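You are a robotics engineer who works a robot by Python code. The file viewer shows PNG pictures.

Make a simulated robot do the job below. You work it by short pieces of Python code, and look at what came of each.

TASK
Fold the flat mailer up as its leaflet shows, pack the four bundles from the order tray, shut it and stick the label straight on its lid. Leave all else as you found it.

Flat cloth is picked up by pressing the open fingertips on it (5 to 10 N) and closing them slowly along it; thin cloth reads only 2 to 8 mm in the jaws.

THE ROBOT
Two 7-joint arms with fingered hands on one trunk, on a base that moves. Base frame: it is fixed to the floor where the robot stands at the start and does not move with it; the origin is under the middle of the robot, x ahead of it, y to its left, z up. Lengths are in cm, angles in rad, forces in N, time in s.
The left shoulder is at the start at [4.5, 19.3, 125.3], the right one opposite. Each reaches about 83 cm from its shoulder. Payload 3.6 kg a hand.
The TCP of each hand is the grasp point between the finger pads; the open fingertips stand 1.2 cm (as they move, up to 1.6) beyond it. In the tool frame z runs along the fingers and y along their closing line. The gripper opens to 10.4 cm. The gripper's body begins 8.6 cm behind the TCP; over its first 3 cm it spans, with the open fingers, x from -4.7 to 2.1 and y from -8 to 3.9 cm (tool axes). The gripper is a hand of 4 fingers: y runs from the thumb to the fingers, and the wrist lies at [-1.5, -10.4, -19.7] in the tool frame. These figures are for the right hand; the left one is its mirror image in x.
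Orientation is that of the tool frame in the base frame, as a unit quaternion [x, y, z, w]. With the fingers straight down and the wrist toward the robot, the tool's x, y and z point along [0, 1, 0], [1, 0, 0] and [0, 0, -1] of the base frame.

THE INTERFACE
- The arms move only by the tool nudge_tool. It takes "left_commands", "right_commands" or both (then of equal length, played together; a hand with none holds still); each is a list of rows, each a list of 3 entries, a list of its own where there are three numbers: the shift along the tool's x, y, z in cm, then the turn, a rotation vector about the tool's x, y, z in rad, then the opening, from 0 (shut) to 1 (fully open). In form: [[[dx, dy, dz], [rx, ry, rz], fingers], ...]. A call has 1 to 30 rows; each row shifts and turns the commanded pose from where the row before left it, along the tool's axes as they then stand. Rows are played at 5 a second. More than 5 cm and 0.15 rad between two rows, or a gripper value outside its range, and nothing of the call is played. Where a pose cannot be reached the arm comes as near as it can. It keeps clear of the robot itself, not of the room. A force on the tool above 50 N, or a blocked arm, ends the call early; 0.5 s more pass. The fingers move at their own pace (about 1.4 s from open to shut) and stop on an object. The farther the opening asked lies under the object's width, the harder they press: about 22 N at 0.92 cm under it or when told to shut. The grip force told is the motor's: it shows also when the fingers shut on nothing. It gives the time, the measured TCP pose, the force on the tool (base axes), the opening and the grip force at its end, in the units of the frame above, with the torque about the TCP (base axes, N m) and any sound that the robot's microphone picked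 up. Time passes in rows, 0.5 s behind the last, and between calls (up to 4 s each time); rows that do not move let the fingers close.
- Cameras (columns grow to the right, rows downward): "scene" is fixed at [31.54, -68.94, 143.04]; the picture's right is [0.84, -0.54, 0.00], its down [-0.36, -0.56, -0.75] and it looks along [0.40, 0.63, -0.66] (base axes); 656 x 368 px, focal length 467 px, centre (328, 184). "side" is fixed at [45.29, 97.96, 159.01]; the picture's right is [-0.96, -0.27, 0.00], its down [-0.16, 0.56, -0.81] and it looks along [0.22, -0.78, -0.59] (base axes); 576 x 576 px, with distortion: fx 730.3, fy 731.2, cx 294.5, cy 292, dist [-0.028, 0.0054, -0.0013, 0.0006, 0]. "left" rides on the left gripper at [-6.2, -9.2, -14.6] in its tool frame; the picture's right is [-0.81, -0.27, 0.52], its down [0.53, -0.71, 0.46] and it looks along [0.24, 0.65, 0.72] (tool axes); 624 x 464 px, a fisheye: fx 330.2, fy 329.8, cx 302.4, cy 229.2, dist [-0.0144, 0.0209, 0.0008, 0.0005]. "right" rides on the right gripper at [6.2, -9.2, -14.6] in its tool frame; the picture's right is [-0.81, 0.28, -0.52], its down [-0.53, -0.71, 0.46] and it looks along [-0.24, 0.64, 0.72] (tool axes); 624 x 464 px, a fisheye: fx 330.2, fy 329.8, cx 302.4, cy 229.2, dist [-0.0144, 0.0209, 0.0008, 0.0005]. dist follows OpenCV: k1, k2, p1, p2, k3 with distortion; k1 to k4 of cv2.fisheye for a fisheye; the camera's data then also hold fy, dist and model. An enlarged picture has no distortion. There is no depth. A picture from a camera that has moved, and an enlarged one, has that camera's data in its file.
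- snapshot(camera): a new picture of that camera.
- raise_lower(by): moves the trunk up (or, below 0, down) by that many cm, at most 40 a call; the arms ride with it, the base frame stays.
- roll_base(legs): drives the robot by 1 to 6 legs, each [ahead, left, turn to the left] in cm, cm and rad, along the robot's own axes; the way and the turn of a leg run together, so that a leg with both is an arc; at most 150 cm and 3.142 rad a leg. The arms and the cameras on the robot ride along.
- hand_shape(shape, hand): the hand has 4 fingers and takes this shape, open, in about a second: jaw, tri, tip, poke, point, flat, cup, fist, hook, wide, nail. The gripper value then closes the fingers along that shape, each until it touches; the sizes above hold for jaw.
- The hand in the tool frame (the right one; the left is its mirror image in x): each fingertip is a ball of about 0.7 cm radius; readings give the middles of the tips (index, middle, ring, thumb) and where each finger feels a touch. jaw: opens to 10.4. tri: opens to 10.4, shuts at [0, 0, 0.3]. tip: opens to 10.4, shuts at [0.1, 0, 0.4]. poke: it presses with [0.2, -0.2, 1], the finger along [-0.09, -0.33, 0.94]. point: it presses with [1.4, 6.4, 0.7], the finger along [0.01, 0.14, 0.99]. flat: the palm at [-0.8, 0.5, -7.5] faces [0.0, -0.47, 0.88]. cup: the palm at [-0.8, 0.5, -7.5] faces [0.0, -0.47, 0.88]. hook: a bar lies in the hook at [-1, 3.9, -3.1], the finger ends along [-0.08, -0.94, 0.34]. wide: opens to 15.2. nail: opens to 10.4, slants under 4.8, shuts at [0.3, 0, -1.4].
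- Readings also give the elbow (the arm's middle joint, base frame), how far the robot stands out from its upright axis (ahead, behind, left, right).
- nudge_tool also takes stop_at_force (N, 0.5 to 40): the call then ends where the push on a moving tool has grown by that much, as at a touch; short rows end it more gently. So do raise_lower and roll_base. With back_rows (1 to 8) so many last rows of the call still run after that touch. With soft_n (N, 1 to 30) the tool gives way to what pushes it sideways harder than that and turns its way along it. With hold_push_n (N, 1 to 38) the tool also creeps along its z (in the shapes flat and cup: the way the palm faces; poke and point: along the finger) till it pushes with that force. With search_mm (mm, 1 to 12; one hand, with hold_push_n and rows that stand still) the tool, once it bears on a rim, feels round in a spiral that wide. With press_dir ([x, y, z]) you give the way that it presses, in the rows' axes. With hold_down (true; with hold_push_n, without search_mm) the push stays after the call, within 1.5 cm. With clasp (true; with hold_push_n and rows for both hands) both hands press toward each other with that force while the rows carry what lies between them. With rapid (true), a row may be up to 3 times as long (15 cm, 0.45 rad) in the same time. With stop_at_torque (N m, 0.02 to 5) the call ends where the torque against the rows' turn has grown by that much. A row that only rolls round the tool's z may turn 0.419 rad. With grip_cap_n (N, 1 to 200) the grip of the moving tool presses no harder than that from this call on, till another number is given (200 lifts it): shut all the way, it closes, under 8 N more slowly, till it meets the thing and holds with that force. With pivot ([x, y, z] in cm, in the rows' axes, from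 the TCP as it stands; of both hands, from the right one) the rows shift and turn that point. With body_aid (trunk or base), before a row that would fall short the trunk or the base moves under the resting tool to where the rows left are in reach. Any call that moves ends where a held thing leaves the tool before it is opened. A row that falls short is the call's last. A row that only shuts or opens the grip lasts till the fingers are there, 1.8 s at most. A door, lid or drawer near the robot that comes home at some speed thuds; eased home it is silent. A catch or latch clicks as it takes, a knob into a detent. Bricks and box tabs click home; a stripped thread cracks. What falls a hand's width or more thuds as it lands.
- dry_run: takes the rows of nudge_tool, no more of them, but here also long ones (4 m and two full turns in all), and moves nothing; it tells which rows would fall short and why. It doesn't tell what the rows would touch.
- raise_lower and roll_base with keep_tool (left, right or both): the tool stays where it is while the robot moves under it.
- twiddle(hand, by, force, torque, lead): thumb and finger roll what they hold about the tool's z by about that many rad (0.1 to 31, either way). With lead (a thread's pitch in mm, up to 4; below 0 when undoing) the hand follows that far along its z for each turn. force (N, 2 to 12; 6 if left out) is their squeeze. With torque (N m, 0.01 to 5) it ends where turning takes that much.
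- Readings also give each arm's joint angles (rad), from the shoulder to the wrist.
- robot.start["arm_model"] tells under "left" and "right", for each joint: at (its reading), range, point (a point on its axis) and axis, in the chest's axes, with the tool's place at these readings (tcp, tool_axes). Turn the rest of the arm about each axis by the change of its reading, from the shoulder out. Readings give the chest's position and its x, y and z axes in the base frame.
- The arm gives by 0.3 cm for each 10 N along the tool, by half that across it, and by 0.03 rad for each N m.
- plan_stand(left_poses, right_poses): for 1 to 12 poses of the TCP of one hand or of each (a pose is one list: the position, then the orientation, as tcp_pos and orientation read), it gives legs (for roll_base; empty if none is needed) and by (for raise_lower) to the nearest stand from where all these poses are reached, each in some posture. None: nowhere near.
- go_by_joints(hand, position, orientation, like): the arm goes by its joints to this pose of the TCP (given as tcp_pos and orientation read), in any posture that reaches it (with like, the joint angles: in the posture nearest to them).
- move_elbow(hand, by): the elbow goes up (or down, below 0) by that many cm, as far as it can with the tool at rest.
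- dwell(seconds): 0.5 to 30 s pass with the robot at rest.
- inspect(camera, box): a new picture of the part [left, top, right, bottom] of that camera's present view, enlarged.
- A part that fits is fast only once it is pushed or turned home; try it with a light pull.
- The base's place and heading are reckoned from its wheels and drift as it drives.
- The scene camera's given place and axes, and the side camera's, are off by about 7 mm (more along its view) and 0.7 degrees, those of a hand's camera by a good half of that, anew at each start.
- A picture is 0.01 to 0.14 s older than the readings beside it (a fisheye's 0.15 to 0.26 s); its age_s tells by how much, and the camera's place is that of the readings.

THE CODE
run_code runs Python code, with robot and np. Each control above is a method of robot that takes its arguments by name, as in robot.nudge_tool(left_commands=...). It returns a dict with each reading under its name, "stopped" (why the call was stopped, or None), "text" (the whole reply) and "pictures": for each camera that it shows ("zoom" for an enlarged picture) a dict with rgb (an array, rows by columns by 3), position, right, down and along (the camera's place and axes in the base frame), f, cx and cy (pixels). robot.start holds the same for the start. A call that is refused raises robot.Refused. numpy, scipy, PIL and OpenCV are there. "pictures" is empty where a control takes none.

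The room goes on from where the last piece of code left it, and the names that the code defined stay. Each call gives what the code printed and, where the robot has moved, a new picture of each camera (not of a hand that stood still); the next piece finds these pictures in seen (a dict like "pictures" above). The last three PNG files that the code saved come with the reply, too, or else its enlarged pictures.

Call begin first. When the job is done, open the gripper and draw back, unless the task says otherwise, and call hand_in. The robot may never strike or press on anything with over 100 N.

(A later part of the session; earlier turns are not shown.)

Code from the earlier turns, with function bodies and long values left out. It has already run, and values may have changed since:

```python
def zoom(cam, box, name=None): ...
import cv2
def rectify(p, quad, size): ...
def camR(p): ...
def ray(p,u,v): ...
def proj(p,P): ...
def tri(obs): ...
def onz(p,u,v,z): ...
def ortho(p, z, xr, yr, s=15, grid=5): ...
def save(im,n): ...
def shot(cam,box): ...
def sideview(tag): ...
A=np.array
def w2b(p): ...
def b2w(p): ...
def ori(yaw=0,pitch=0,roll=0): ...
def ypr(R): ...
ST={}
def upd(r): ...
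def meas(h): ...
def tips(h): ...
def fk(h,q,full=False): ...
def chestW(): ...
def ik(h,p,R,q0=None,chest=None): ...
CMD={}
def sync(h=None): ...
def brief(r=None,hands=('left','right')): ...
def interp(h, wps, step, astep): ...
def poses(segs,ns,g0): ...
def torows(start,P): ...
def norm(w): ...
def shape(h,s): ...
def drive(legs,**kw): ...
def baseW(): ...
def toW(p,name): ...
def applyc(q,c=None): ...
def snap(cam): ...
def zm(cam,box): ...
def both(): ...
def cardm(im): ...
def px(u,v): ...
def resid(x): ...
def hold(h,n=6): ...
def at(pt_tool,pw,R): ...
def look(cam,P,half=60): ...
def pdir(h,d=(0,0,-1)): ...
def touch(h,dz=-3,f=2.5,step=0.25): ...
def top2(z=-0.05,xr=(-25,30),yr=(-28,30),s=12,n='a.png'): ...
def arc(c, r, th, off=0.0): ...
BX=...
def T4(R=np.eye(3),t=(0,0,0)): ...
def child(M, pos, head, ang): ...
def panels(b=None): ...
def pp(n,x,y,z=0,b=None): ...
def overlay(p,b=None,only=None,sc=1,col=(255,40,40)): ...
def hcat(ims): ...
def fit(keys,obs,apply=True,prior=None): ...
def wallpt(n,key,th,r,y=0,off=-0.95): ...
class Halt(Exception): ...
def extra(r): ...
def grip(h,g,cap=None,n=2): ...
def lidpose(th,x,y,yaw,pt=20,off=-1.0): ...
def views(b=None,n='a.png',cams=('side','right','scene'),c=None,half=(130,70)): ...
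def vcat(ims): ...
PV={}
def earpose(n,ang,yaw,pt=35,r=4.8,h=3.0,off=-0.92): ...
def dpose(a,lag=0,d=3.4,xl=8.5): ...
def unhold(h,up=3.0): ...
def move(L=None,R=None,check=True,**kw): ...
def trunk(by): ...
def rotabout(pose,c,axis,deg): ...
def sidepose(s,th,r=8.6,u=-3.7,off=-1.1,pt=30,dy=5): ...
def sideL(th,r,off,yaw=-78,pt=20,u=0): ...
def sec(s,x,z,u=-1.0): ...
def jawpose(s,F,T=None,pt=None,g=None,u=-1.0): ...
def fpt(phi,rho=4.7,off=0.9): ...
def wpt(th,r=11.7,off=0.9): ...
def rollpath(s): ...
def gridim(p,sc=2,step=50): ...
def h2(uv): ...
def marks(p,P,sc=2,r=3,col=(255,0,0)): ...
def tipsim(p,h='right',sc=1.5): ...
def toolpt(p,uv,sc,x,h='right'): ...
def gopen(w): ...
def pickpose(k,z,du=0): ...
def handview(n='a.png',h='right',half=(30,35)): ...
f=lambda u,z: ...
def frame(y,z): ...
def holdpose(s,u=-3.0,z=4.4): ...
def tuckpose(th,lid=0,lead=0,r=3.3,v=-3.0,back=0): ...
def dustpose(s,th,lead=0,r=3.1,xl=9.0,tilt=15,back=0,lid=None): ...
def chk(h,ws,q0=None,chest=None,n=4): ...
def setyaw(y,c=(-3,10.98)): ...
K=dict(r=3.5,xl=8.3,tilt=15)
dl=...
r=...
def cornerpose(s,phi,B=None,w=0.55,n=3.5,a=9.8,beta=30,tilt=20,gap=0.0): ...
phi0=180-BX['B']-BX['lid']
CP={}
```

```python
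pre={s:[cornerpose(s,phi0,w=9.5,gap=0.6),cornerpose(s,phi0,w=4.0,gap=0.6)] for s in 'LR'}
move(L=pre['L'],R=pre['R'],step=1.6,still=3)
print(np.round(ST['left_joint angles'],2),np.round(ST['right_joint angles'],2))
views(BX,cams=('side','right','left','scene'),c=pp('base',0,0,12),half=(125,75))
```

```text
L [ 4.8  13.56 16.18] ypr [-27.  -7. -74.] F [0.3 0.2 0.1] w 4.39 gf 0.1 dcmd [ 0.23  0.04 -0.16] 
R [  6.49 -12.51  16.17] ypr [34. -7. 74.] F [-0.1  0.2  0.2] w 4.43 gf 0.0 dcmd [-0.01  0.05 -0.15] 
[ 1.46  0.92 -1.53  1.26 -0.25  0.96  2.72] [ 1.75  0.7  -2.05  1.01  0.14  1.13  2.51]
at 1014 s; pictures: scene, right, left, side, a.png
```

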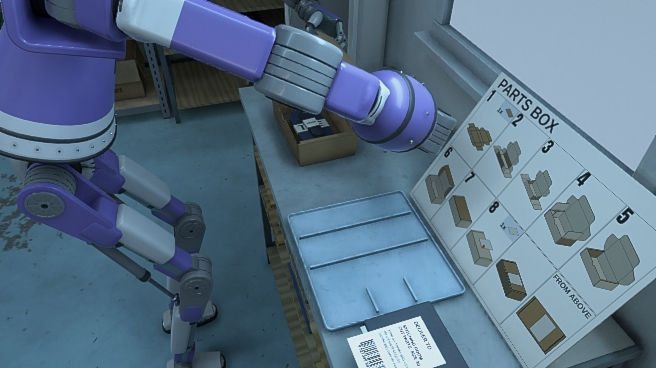

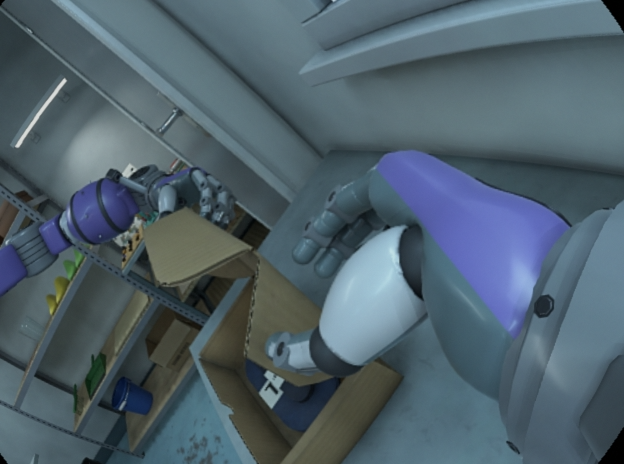

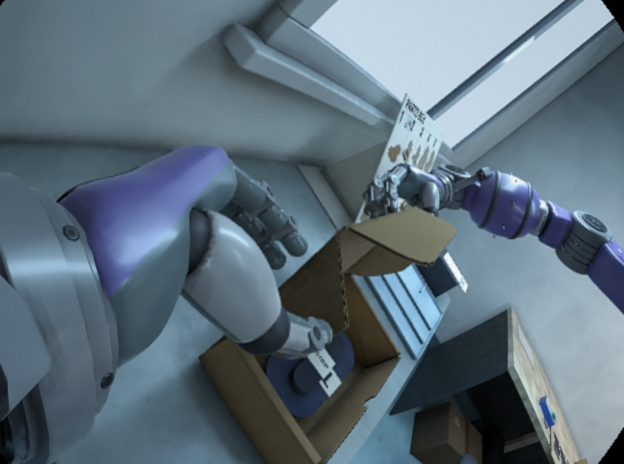

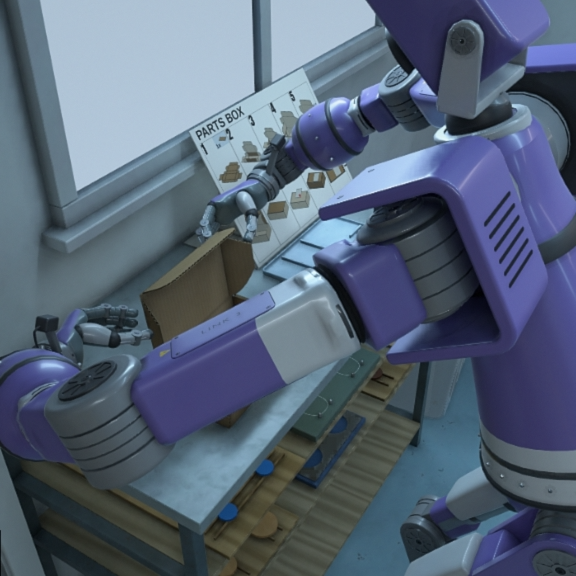

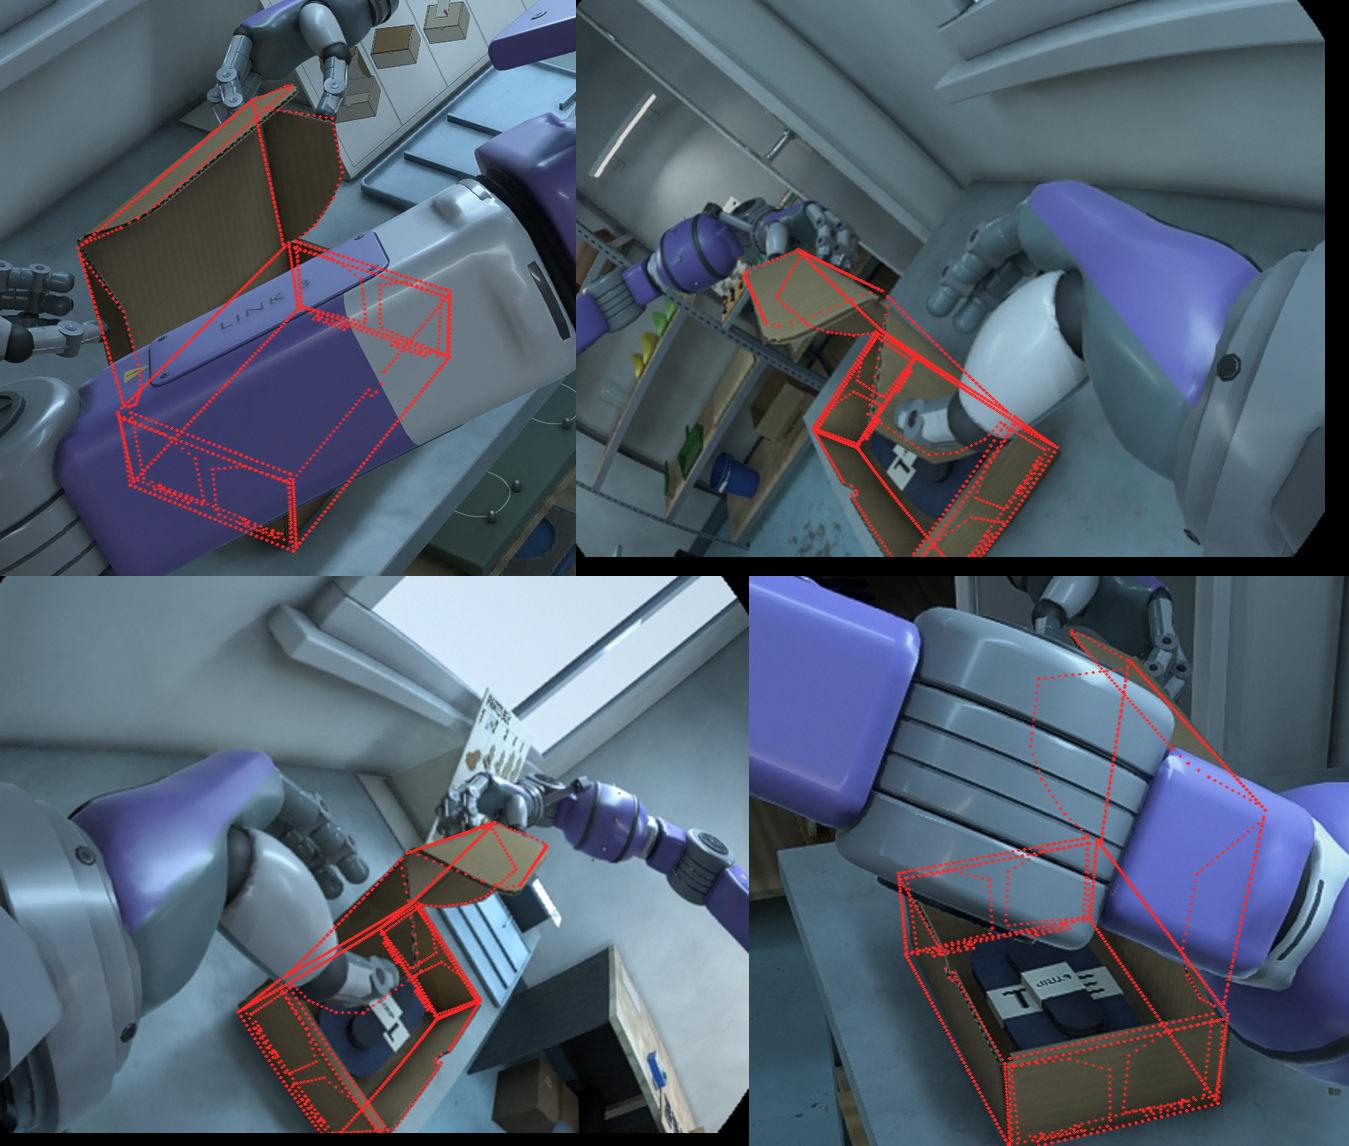

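```python
def cp(*a,**k): return dict(L=cornerpose('L',*a,**k),R=cornerpose('R',*a,**k))
def cps(lst): return dict(L=[c['L'] for c in lst],R=[c['R'] for c in lst])
r=move(**cps([cp(phi0,w=2.9,gap=0.3),cp(95,w=1.8,gap=0.1),cp(90,B=86.5,w=0.55),cp(78,B=89,w=0.55)]),step=0.35,astep=0.04,still=3,stop_at_force=9)
brief()
b={'B':89,'lid':180-78-89,'dL':95,'dR':95}
views(b,cams=('side','right','left','scene'),c=pp('base',0,0,12),half=(125,75))
```

```text
L [ 1.   10.19 15.36] ypr [-27.  11. -64.] F [0.2 1.1 0.6] w 3.64 gf 1.0 dcmd [ 0.02 -0.1   0.23] {'touch': [[-0.74, 1.97, 0.65], None, None, [-0.2, -2.45, 0.95]]}
R [ 2.22 -9.25 15.74] ypr [34. 10. 64.] F [ 0.4 -1.4  0.7] w 3.73 gf 0.1 dcmd [-0.12 -0.17 -0.15] {'touch': [None, None, None, [0.02, -2.34, 0.81]]}
L [ 1.   10.19 15.36] ypr [-27.  11. -64.] F [0.2 1.1 0.6] w 3.64 gf 1.0 dcmd [ 0.02 -0.1   0.23] {'touch': [[-0.74, 1.97, 0.65], None, None, [-0.2, -2.45, 0.95]]}
R [ 2.22 -9.25 15.74] ypr [34. 10. 64.] F [ 0.4 -1.4  0.7] w 3.73 gf 0.1 dcmd [-0.12 -0.17 -0.15] {'touch': [None, None, None, [0.02, -2.34, 0.81]]}
at 1019 s; pictures: scene, right, left, side, a.png
```

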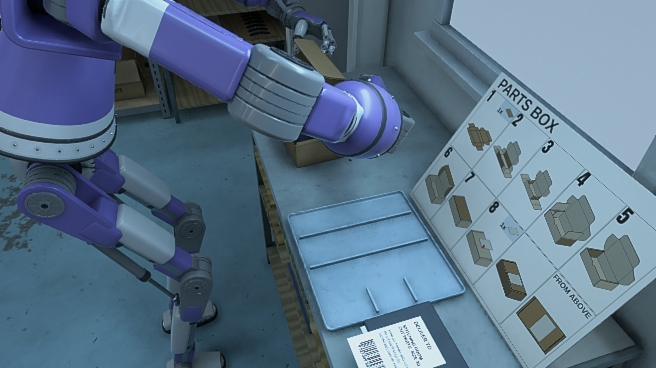

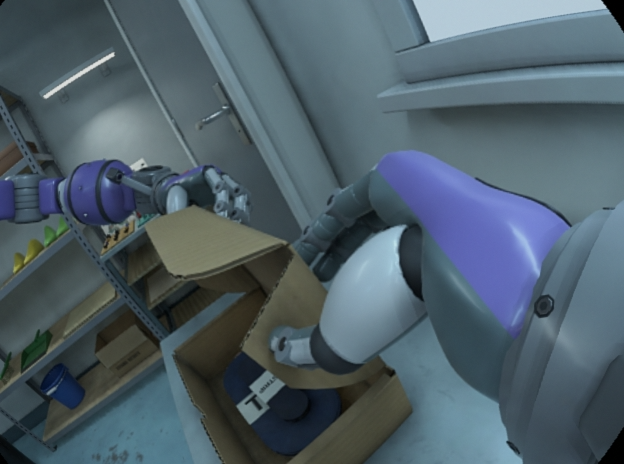

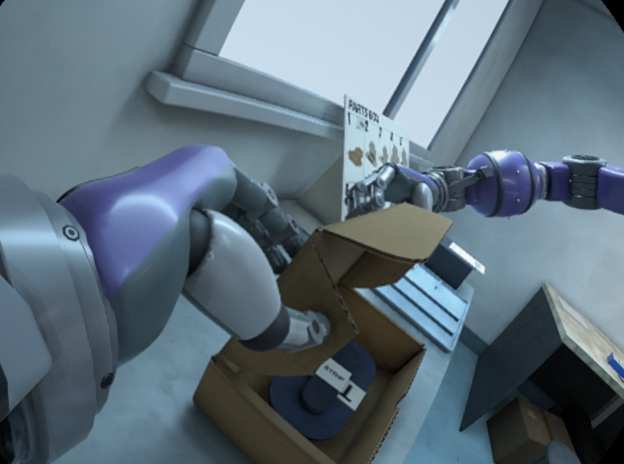

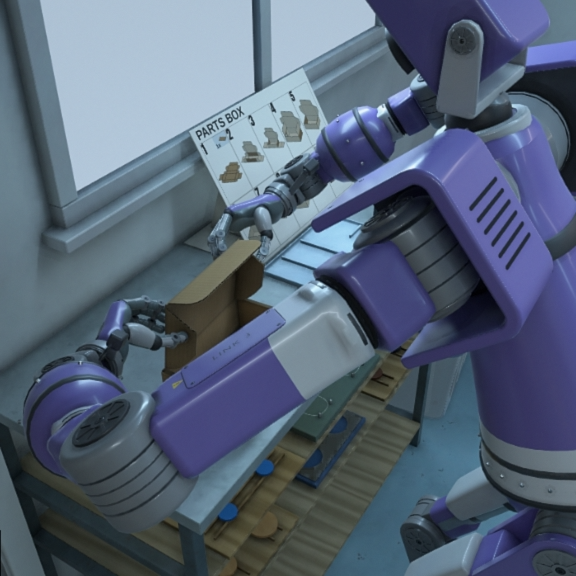

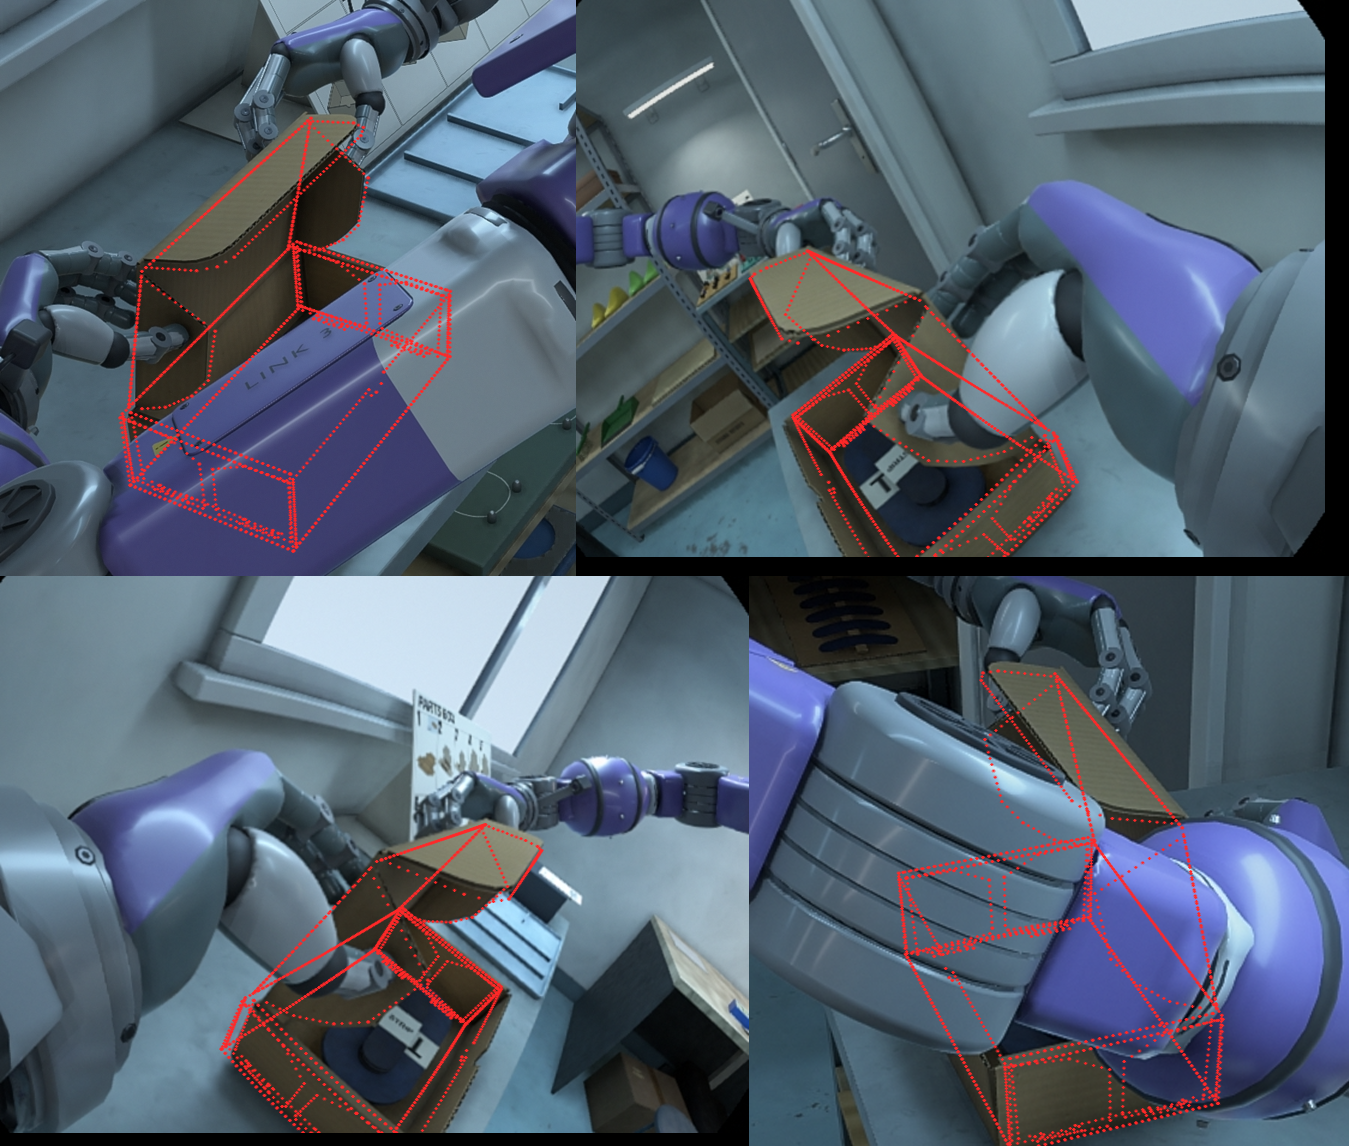

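```python
b=dict(BX); b.update(u=BX['u']-0.8,B=88,lid=180-82-88,dL=95,dR=95,v=BX['v']-0.1)
pR=zm('right',[150,210,420,464]); pL=zm('left',[180,200,450,464])
save(hcat([overlay(pR,b,sc=1.5),overlay(pL,b,sc=1.5)]),'a.png'); print(pR['rgb'].shape,pL['rgb'].shape)
r=upd(robot.dwell(seconds=1.5)); brief(); print(ST['left_torque'] if 'left_torque' in ST else [k for k in ST if 'torq' in k])
```

```text
(624, 624, 3) (624, 624, 3)
L [ 1.01 10.2  15.36] ypr [-27.  11. -64.] F [0.5 1.4 0.4] w 3.63 gf 0.6 dcmd [ 0.01 -0.1   0.23] {'touch': [[-0.75, 1.93, 0.66], None, None, [-0.11, -2.44, 0.91]]}
R [ 2.21 -9.24 15.72] ypr [34. 10. 64.] F [ 0.7 -1.5  0.6] w 3.91 gf 0.1 dcmd [-0.1  -0.18 -0.13] {'touch': [None, None, None, [0.19, -2.29, 0.76]]}
[0.01, 0.01, -0.01]
at 1020 s; pictures: scene, side, a.png
```

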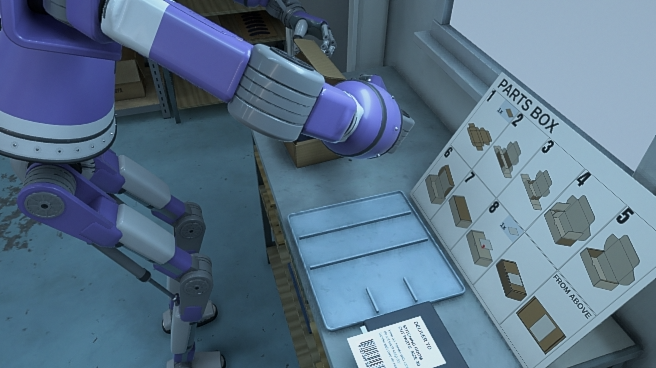

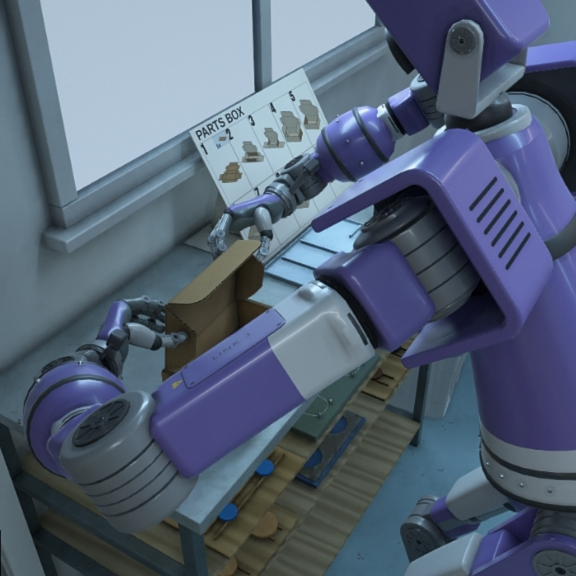

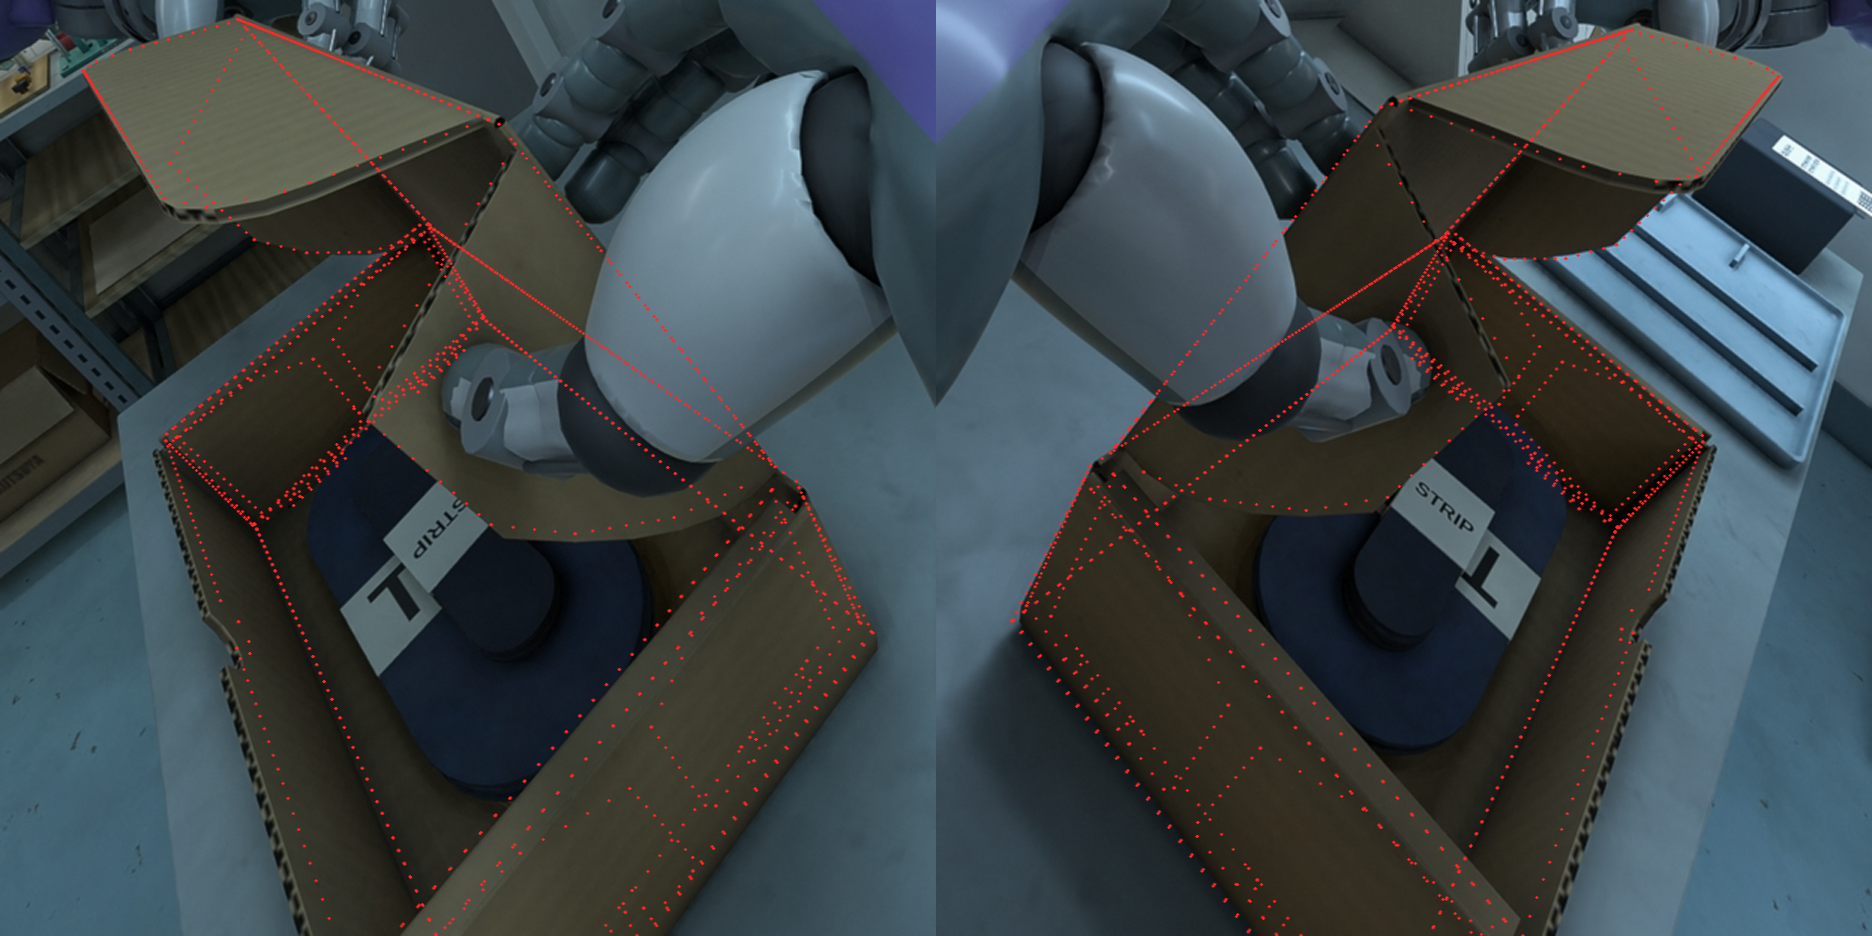

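```python
BX.update(u=BX['u']-1.0,v=BX['v']-0.05,F=87,dL=95,dR=95)
r=move(**cps([cp(75,B=89,w=0.55,a=9.45),cp(66,B=90,w=0.55,a=9.25),cp(58,B=90,w=0.55,a=9.15)]),step=0.3,astep=0.04,still=3,stop_at_force=9,keep=True)
def hv2(b,n='a.png'):
    pR=zm('right',[120,180,420,464]); pL=zm('left',[180,170,480,464]); PV['right']=pR; PV['left']=pL
    save(hcat([overlay(p,b,sc=1.5) if b!='none' else cv2.resize(p['rgb'],None,fx=1.5,fy=1.5) for p in (pR,pL)]),n)
hv2({'B':90,'lid':180-58-90})
```

```text
L [-2.62  9.94 13.27] ypr [-31.  27. -53.] F [-0.   1.1  1.4] w 3.64 gf 0.4 dcmd [-0.17 -0.05  0.12] {'touch': [[-0.72, 1.99, 0.75], None, None, [-0.3, -2.47, 0.85]]}
R [-1.66 -9.55 13.41] ypr [38. 27. 53.] F [ 0.6 -0.8  1.8] w 3.66 gf 4.7 dcmd [-0.04 -0.08 -0.02] {'touch': [[0.72, 2.28, 0.66], None, None, [0.23, -2.03, 0.84]]}
at 1025 s; pictures: scene, right, left, side, a.png
```

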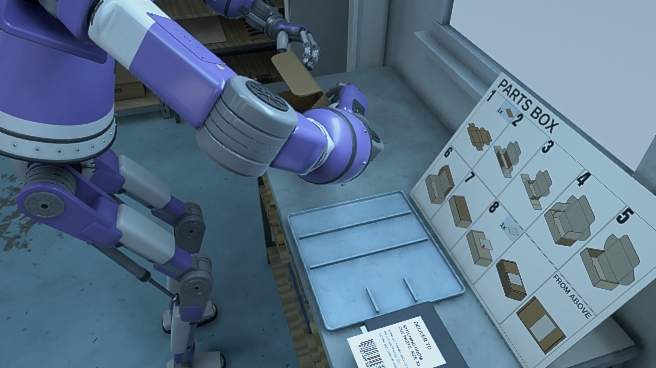

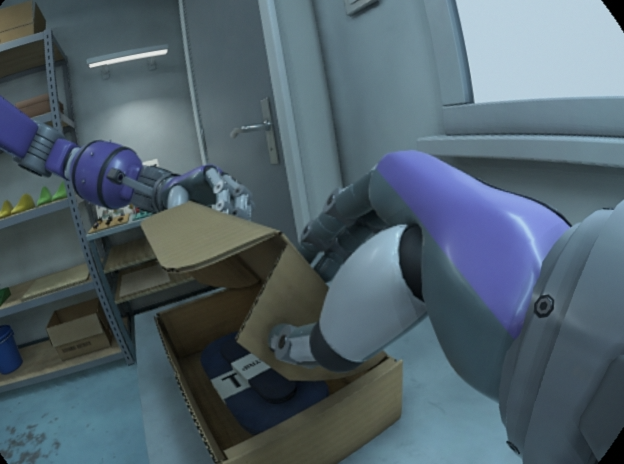

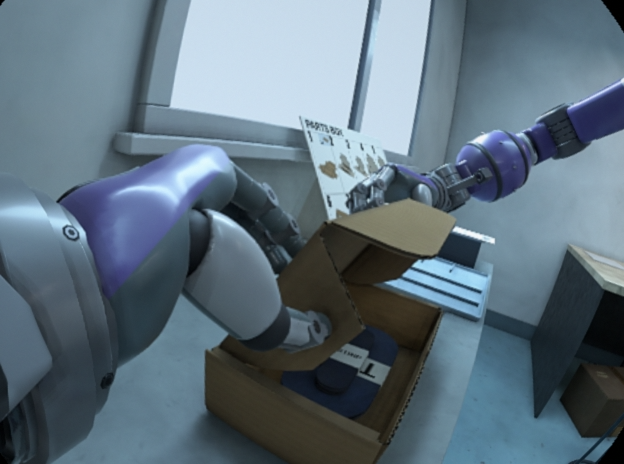

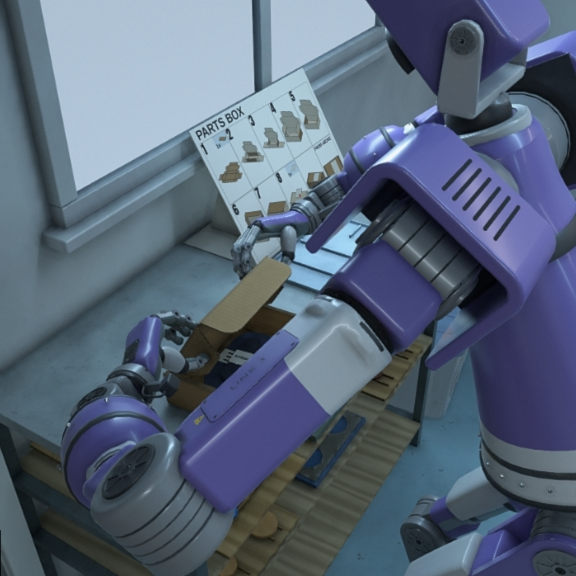

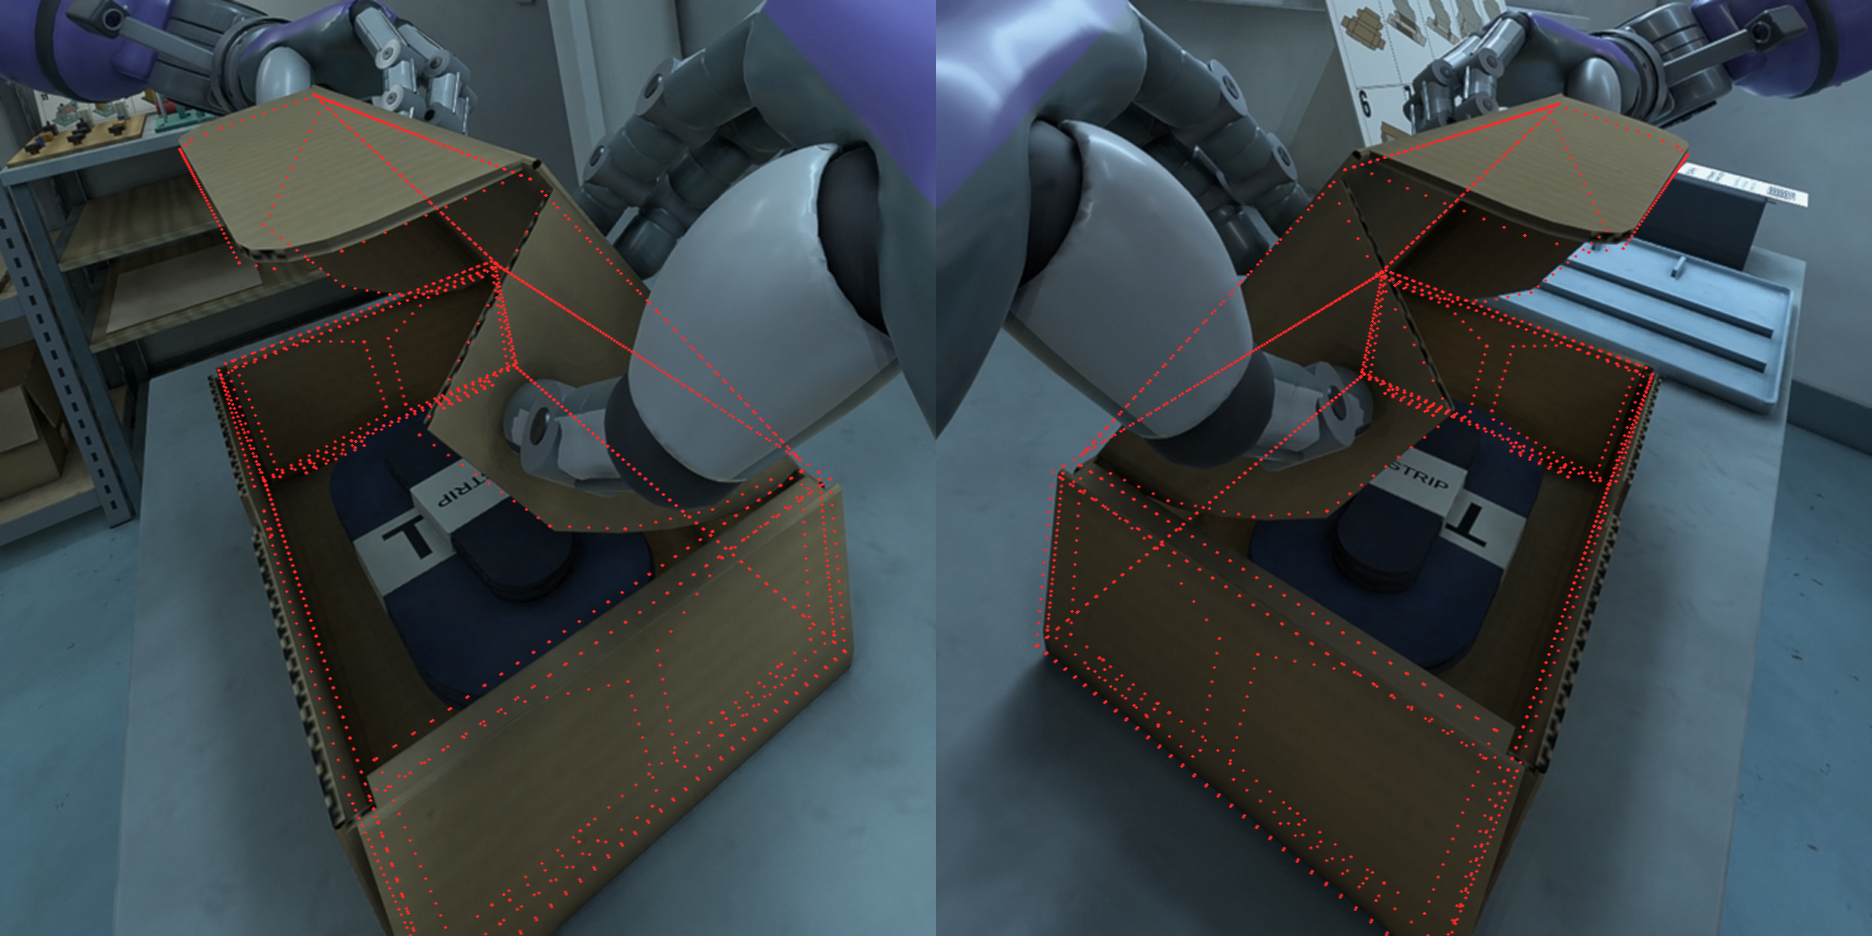

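```python
BX.update(u=BX['u']-0.1,v=BX['v']-0.15,F=85)
r=move(**cps([cp(50,B=89,w=0.55,a=9.2),cp(41,B=89,w=0.55,a=9.3),cp(33,B=89,w=0.55,a=9.4)]),step=0.3,astep=0.04,still=3,stop_at_force=7,keep=True)
hv2({'B':89,'lid':180-33-89})
```

```text
L [-5.36  9.71 10.42] ypr [-44.  47. -32.] F [0.  1.3 1.1] w 3.64 gf 0.3 dcmd [-0.16 -0.12 -0.05] {'touch': [[-0.68, 2.1, 0.71], None, None, [-0.22, -2.3, 0.89]]}
R [-4.34 -9.78 10.44] ypr [50. 47. 32.] F [ 0.4 -1.6  1. ] w 3.71 gf 0.5 dcmd [-0.08 -0.15 -0.07] {'touch': [[0.77, 1.99, 0.69], None, None, [0.22, -2.27, 0.81]]}
at 1029 s; pictures: scene, right, left, side, a.png
```

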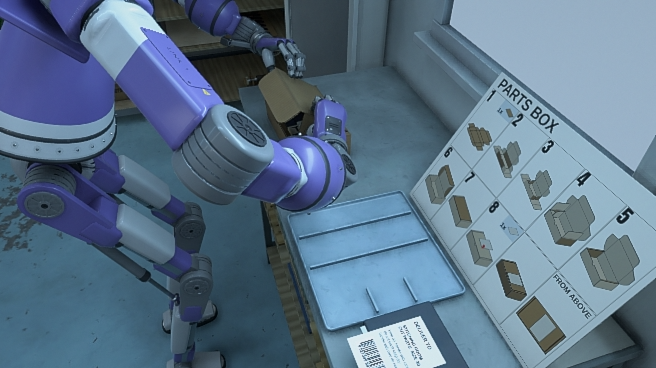

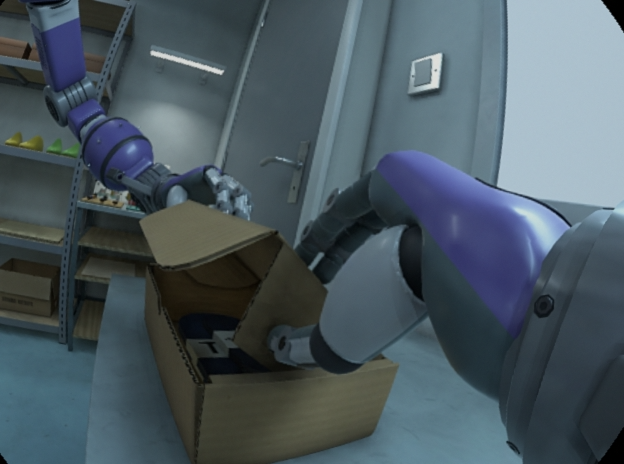

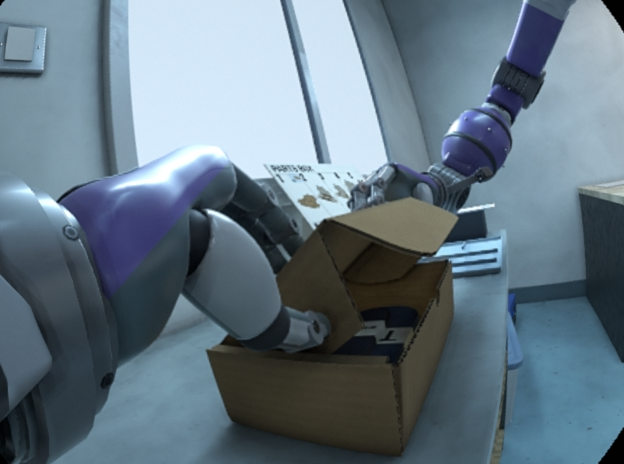

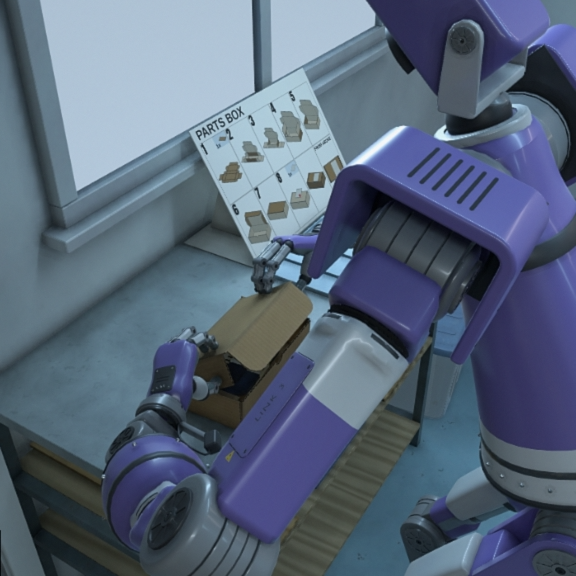

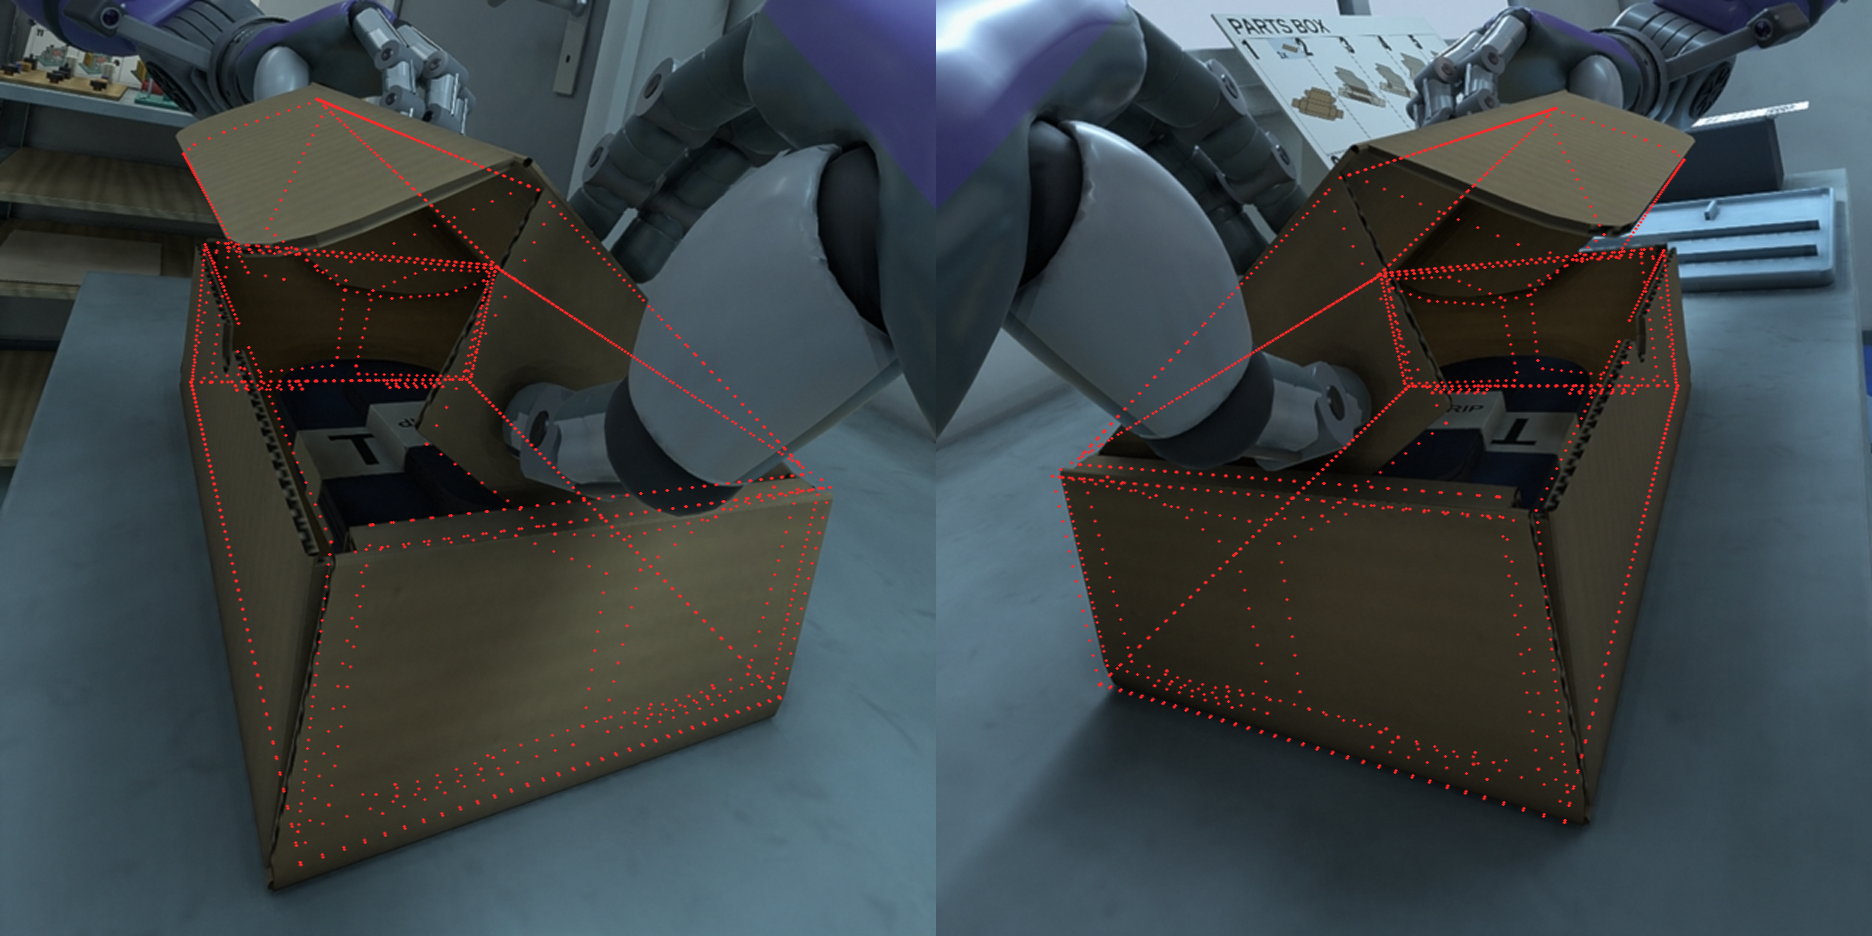

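```python
BX.update(u=BX['u']-0.4,B=88,dL=91,dR=91)
r=move(**cps([cp(34,w=1.0,a=9.9,n=3.2,beta=35),cp(30,w=1.4,a=10.2,n=2.2,beta=48)]),step=0.3,astep=0.04,still=3,stop_at_force=6,keep=True)
BX['lid']=180-30-88
hv2(BX)
```

```text
>> stopped in row 6 (left hand): the held thing left the tool; the commanded pose is now the measured one
STOPPED: stopped in row 6 (left hand): the held thing left the tool; the commanded pose is now the measured one
L [-5.97  9.92 10.89] ypr [-52.  41. -26.] F [ 0.4 -0.8  0. ] w 3.3 gf 0.2 dcmd [0. 0. 0.] 
R [ -4.85 -10.19  11.04] ypr [59. 41. 26.] F [0.1 0.  1. ] w 2.98 gf 2.9 dcmd [0. 0. 0.] {'touch': [[0.8, 1.72, 0.76], None, None, [0.22, -1.64, 0.83]]}
at 1030 s; pictures: scene, right, left, side, a.png
```

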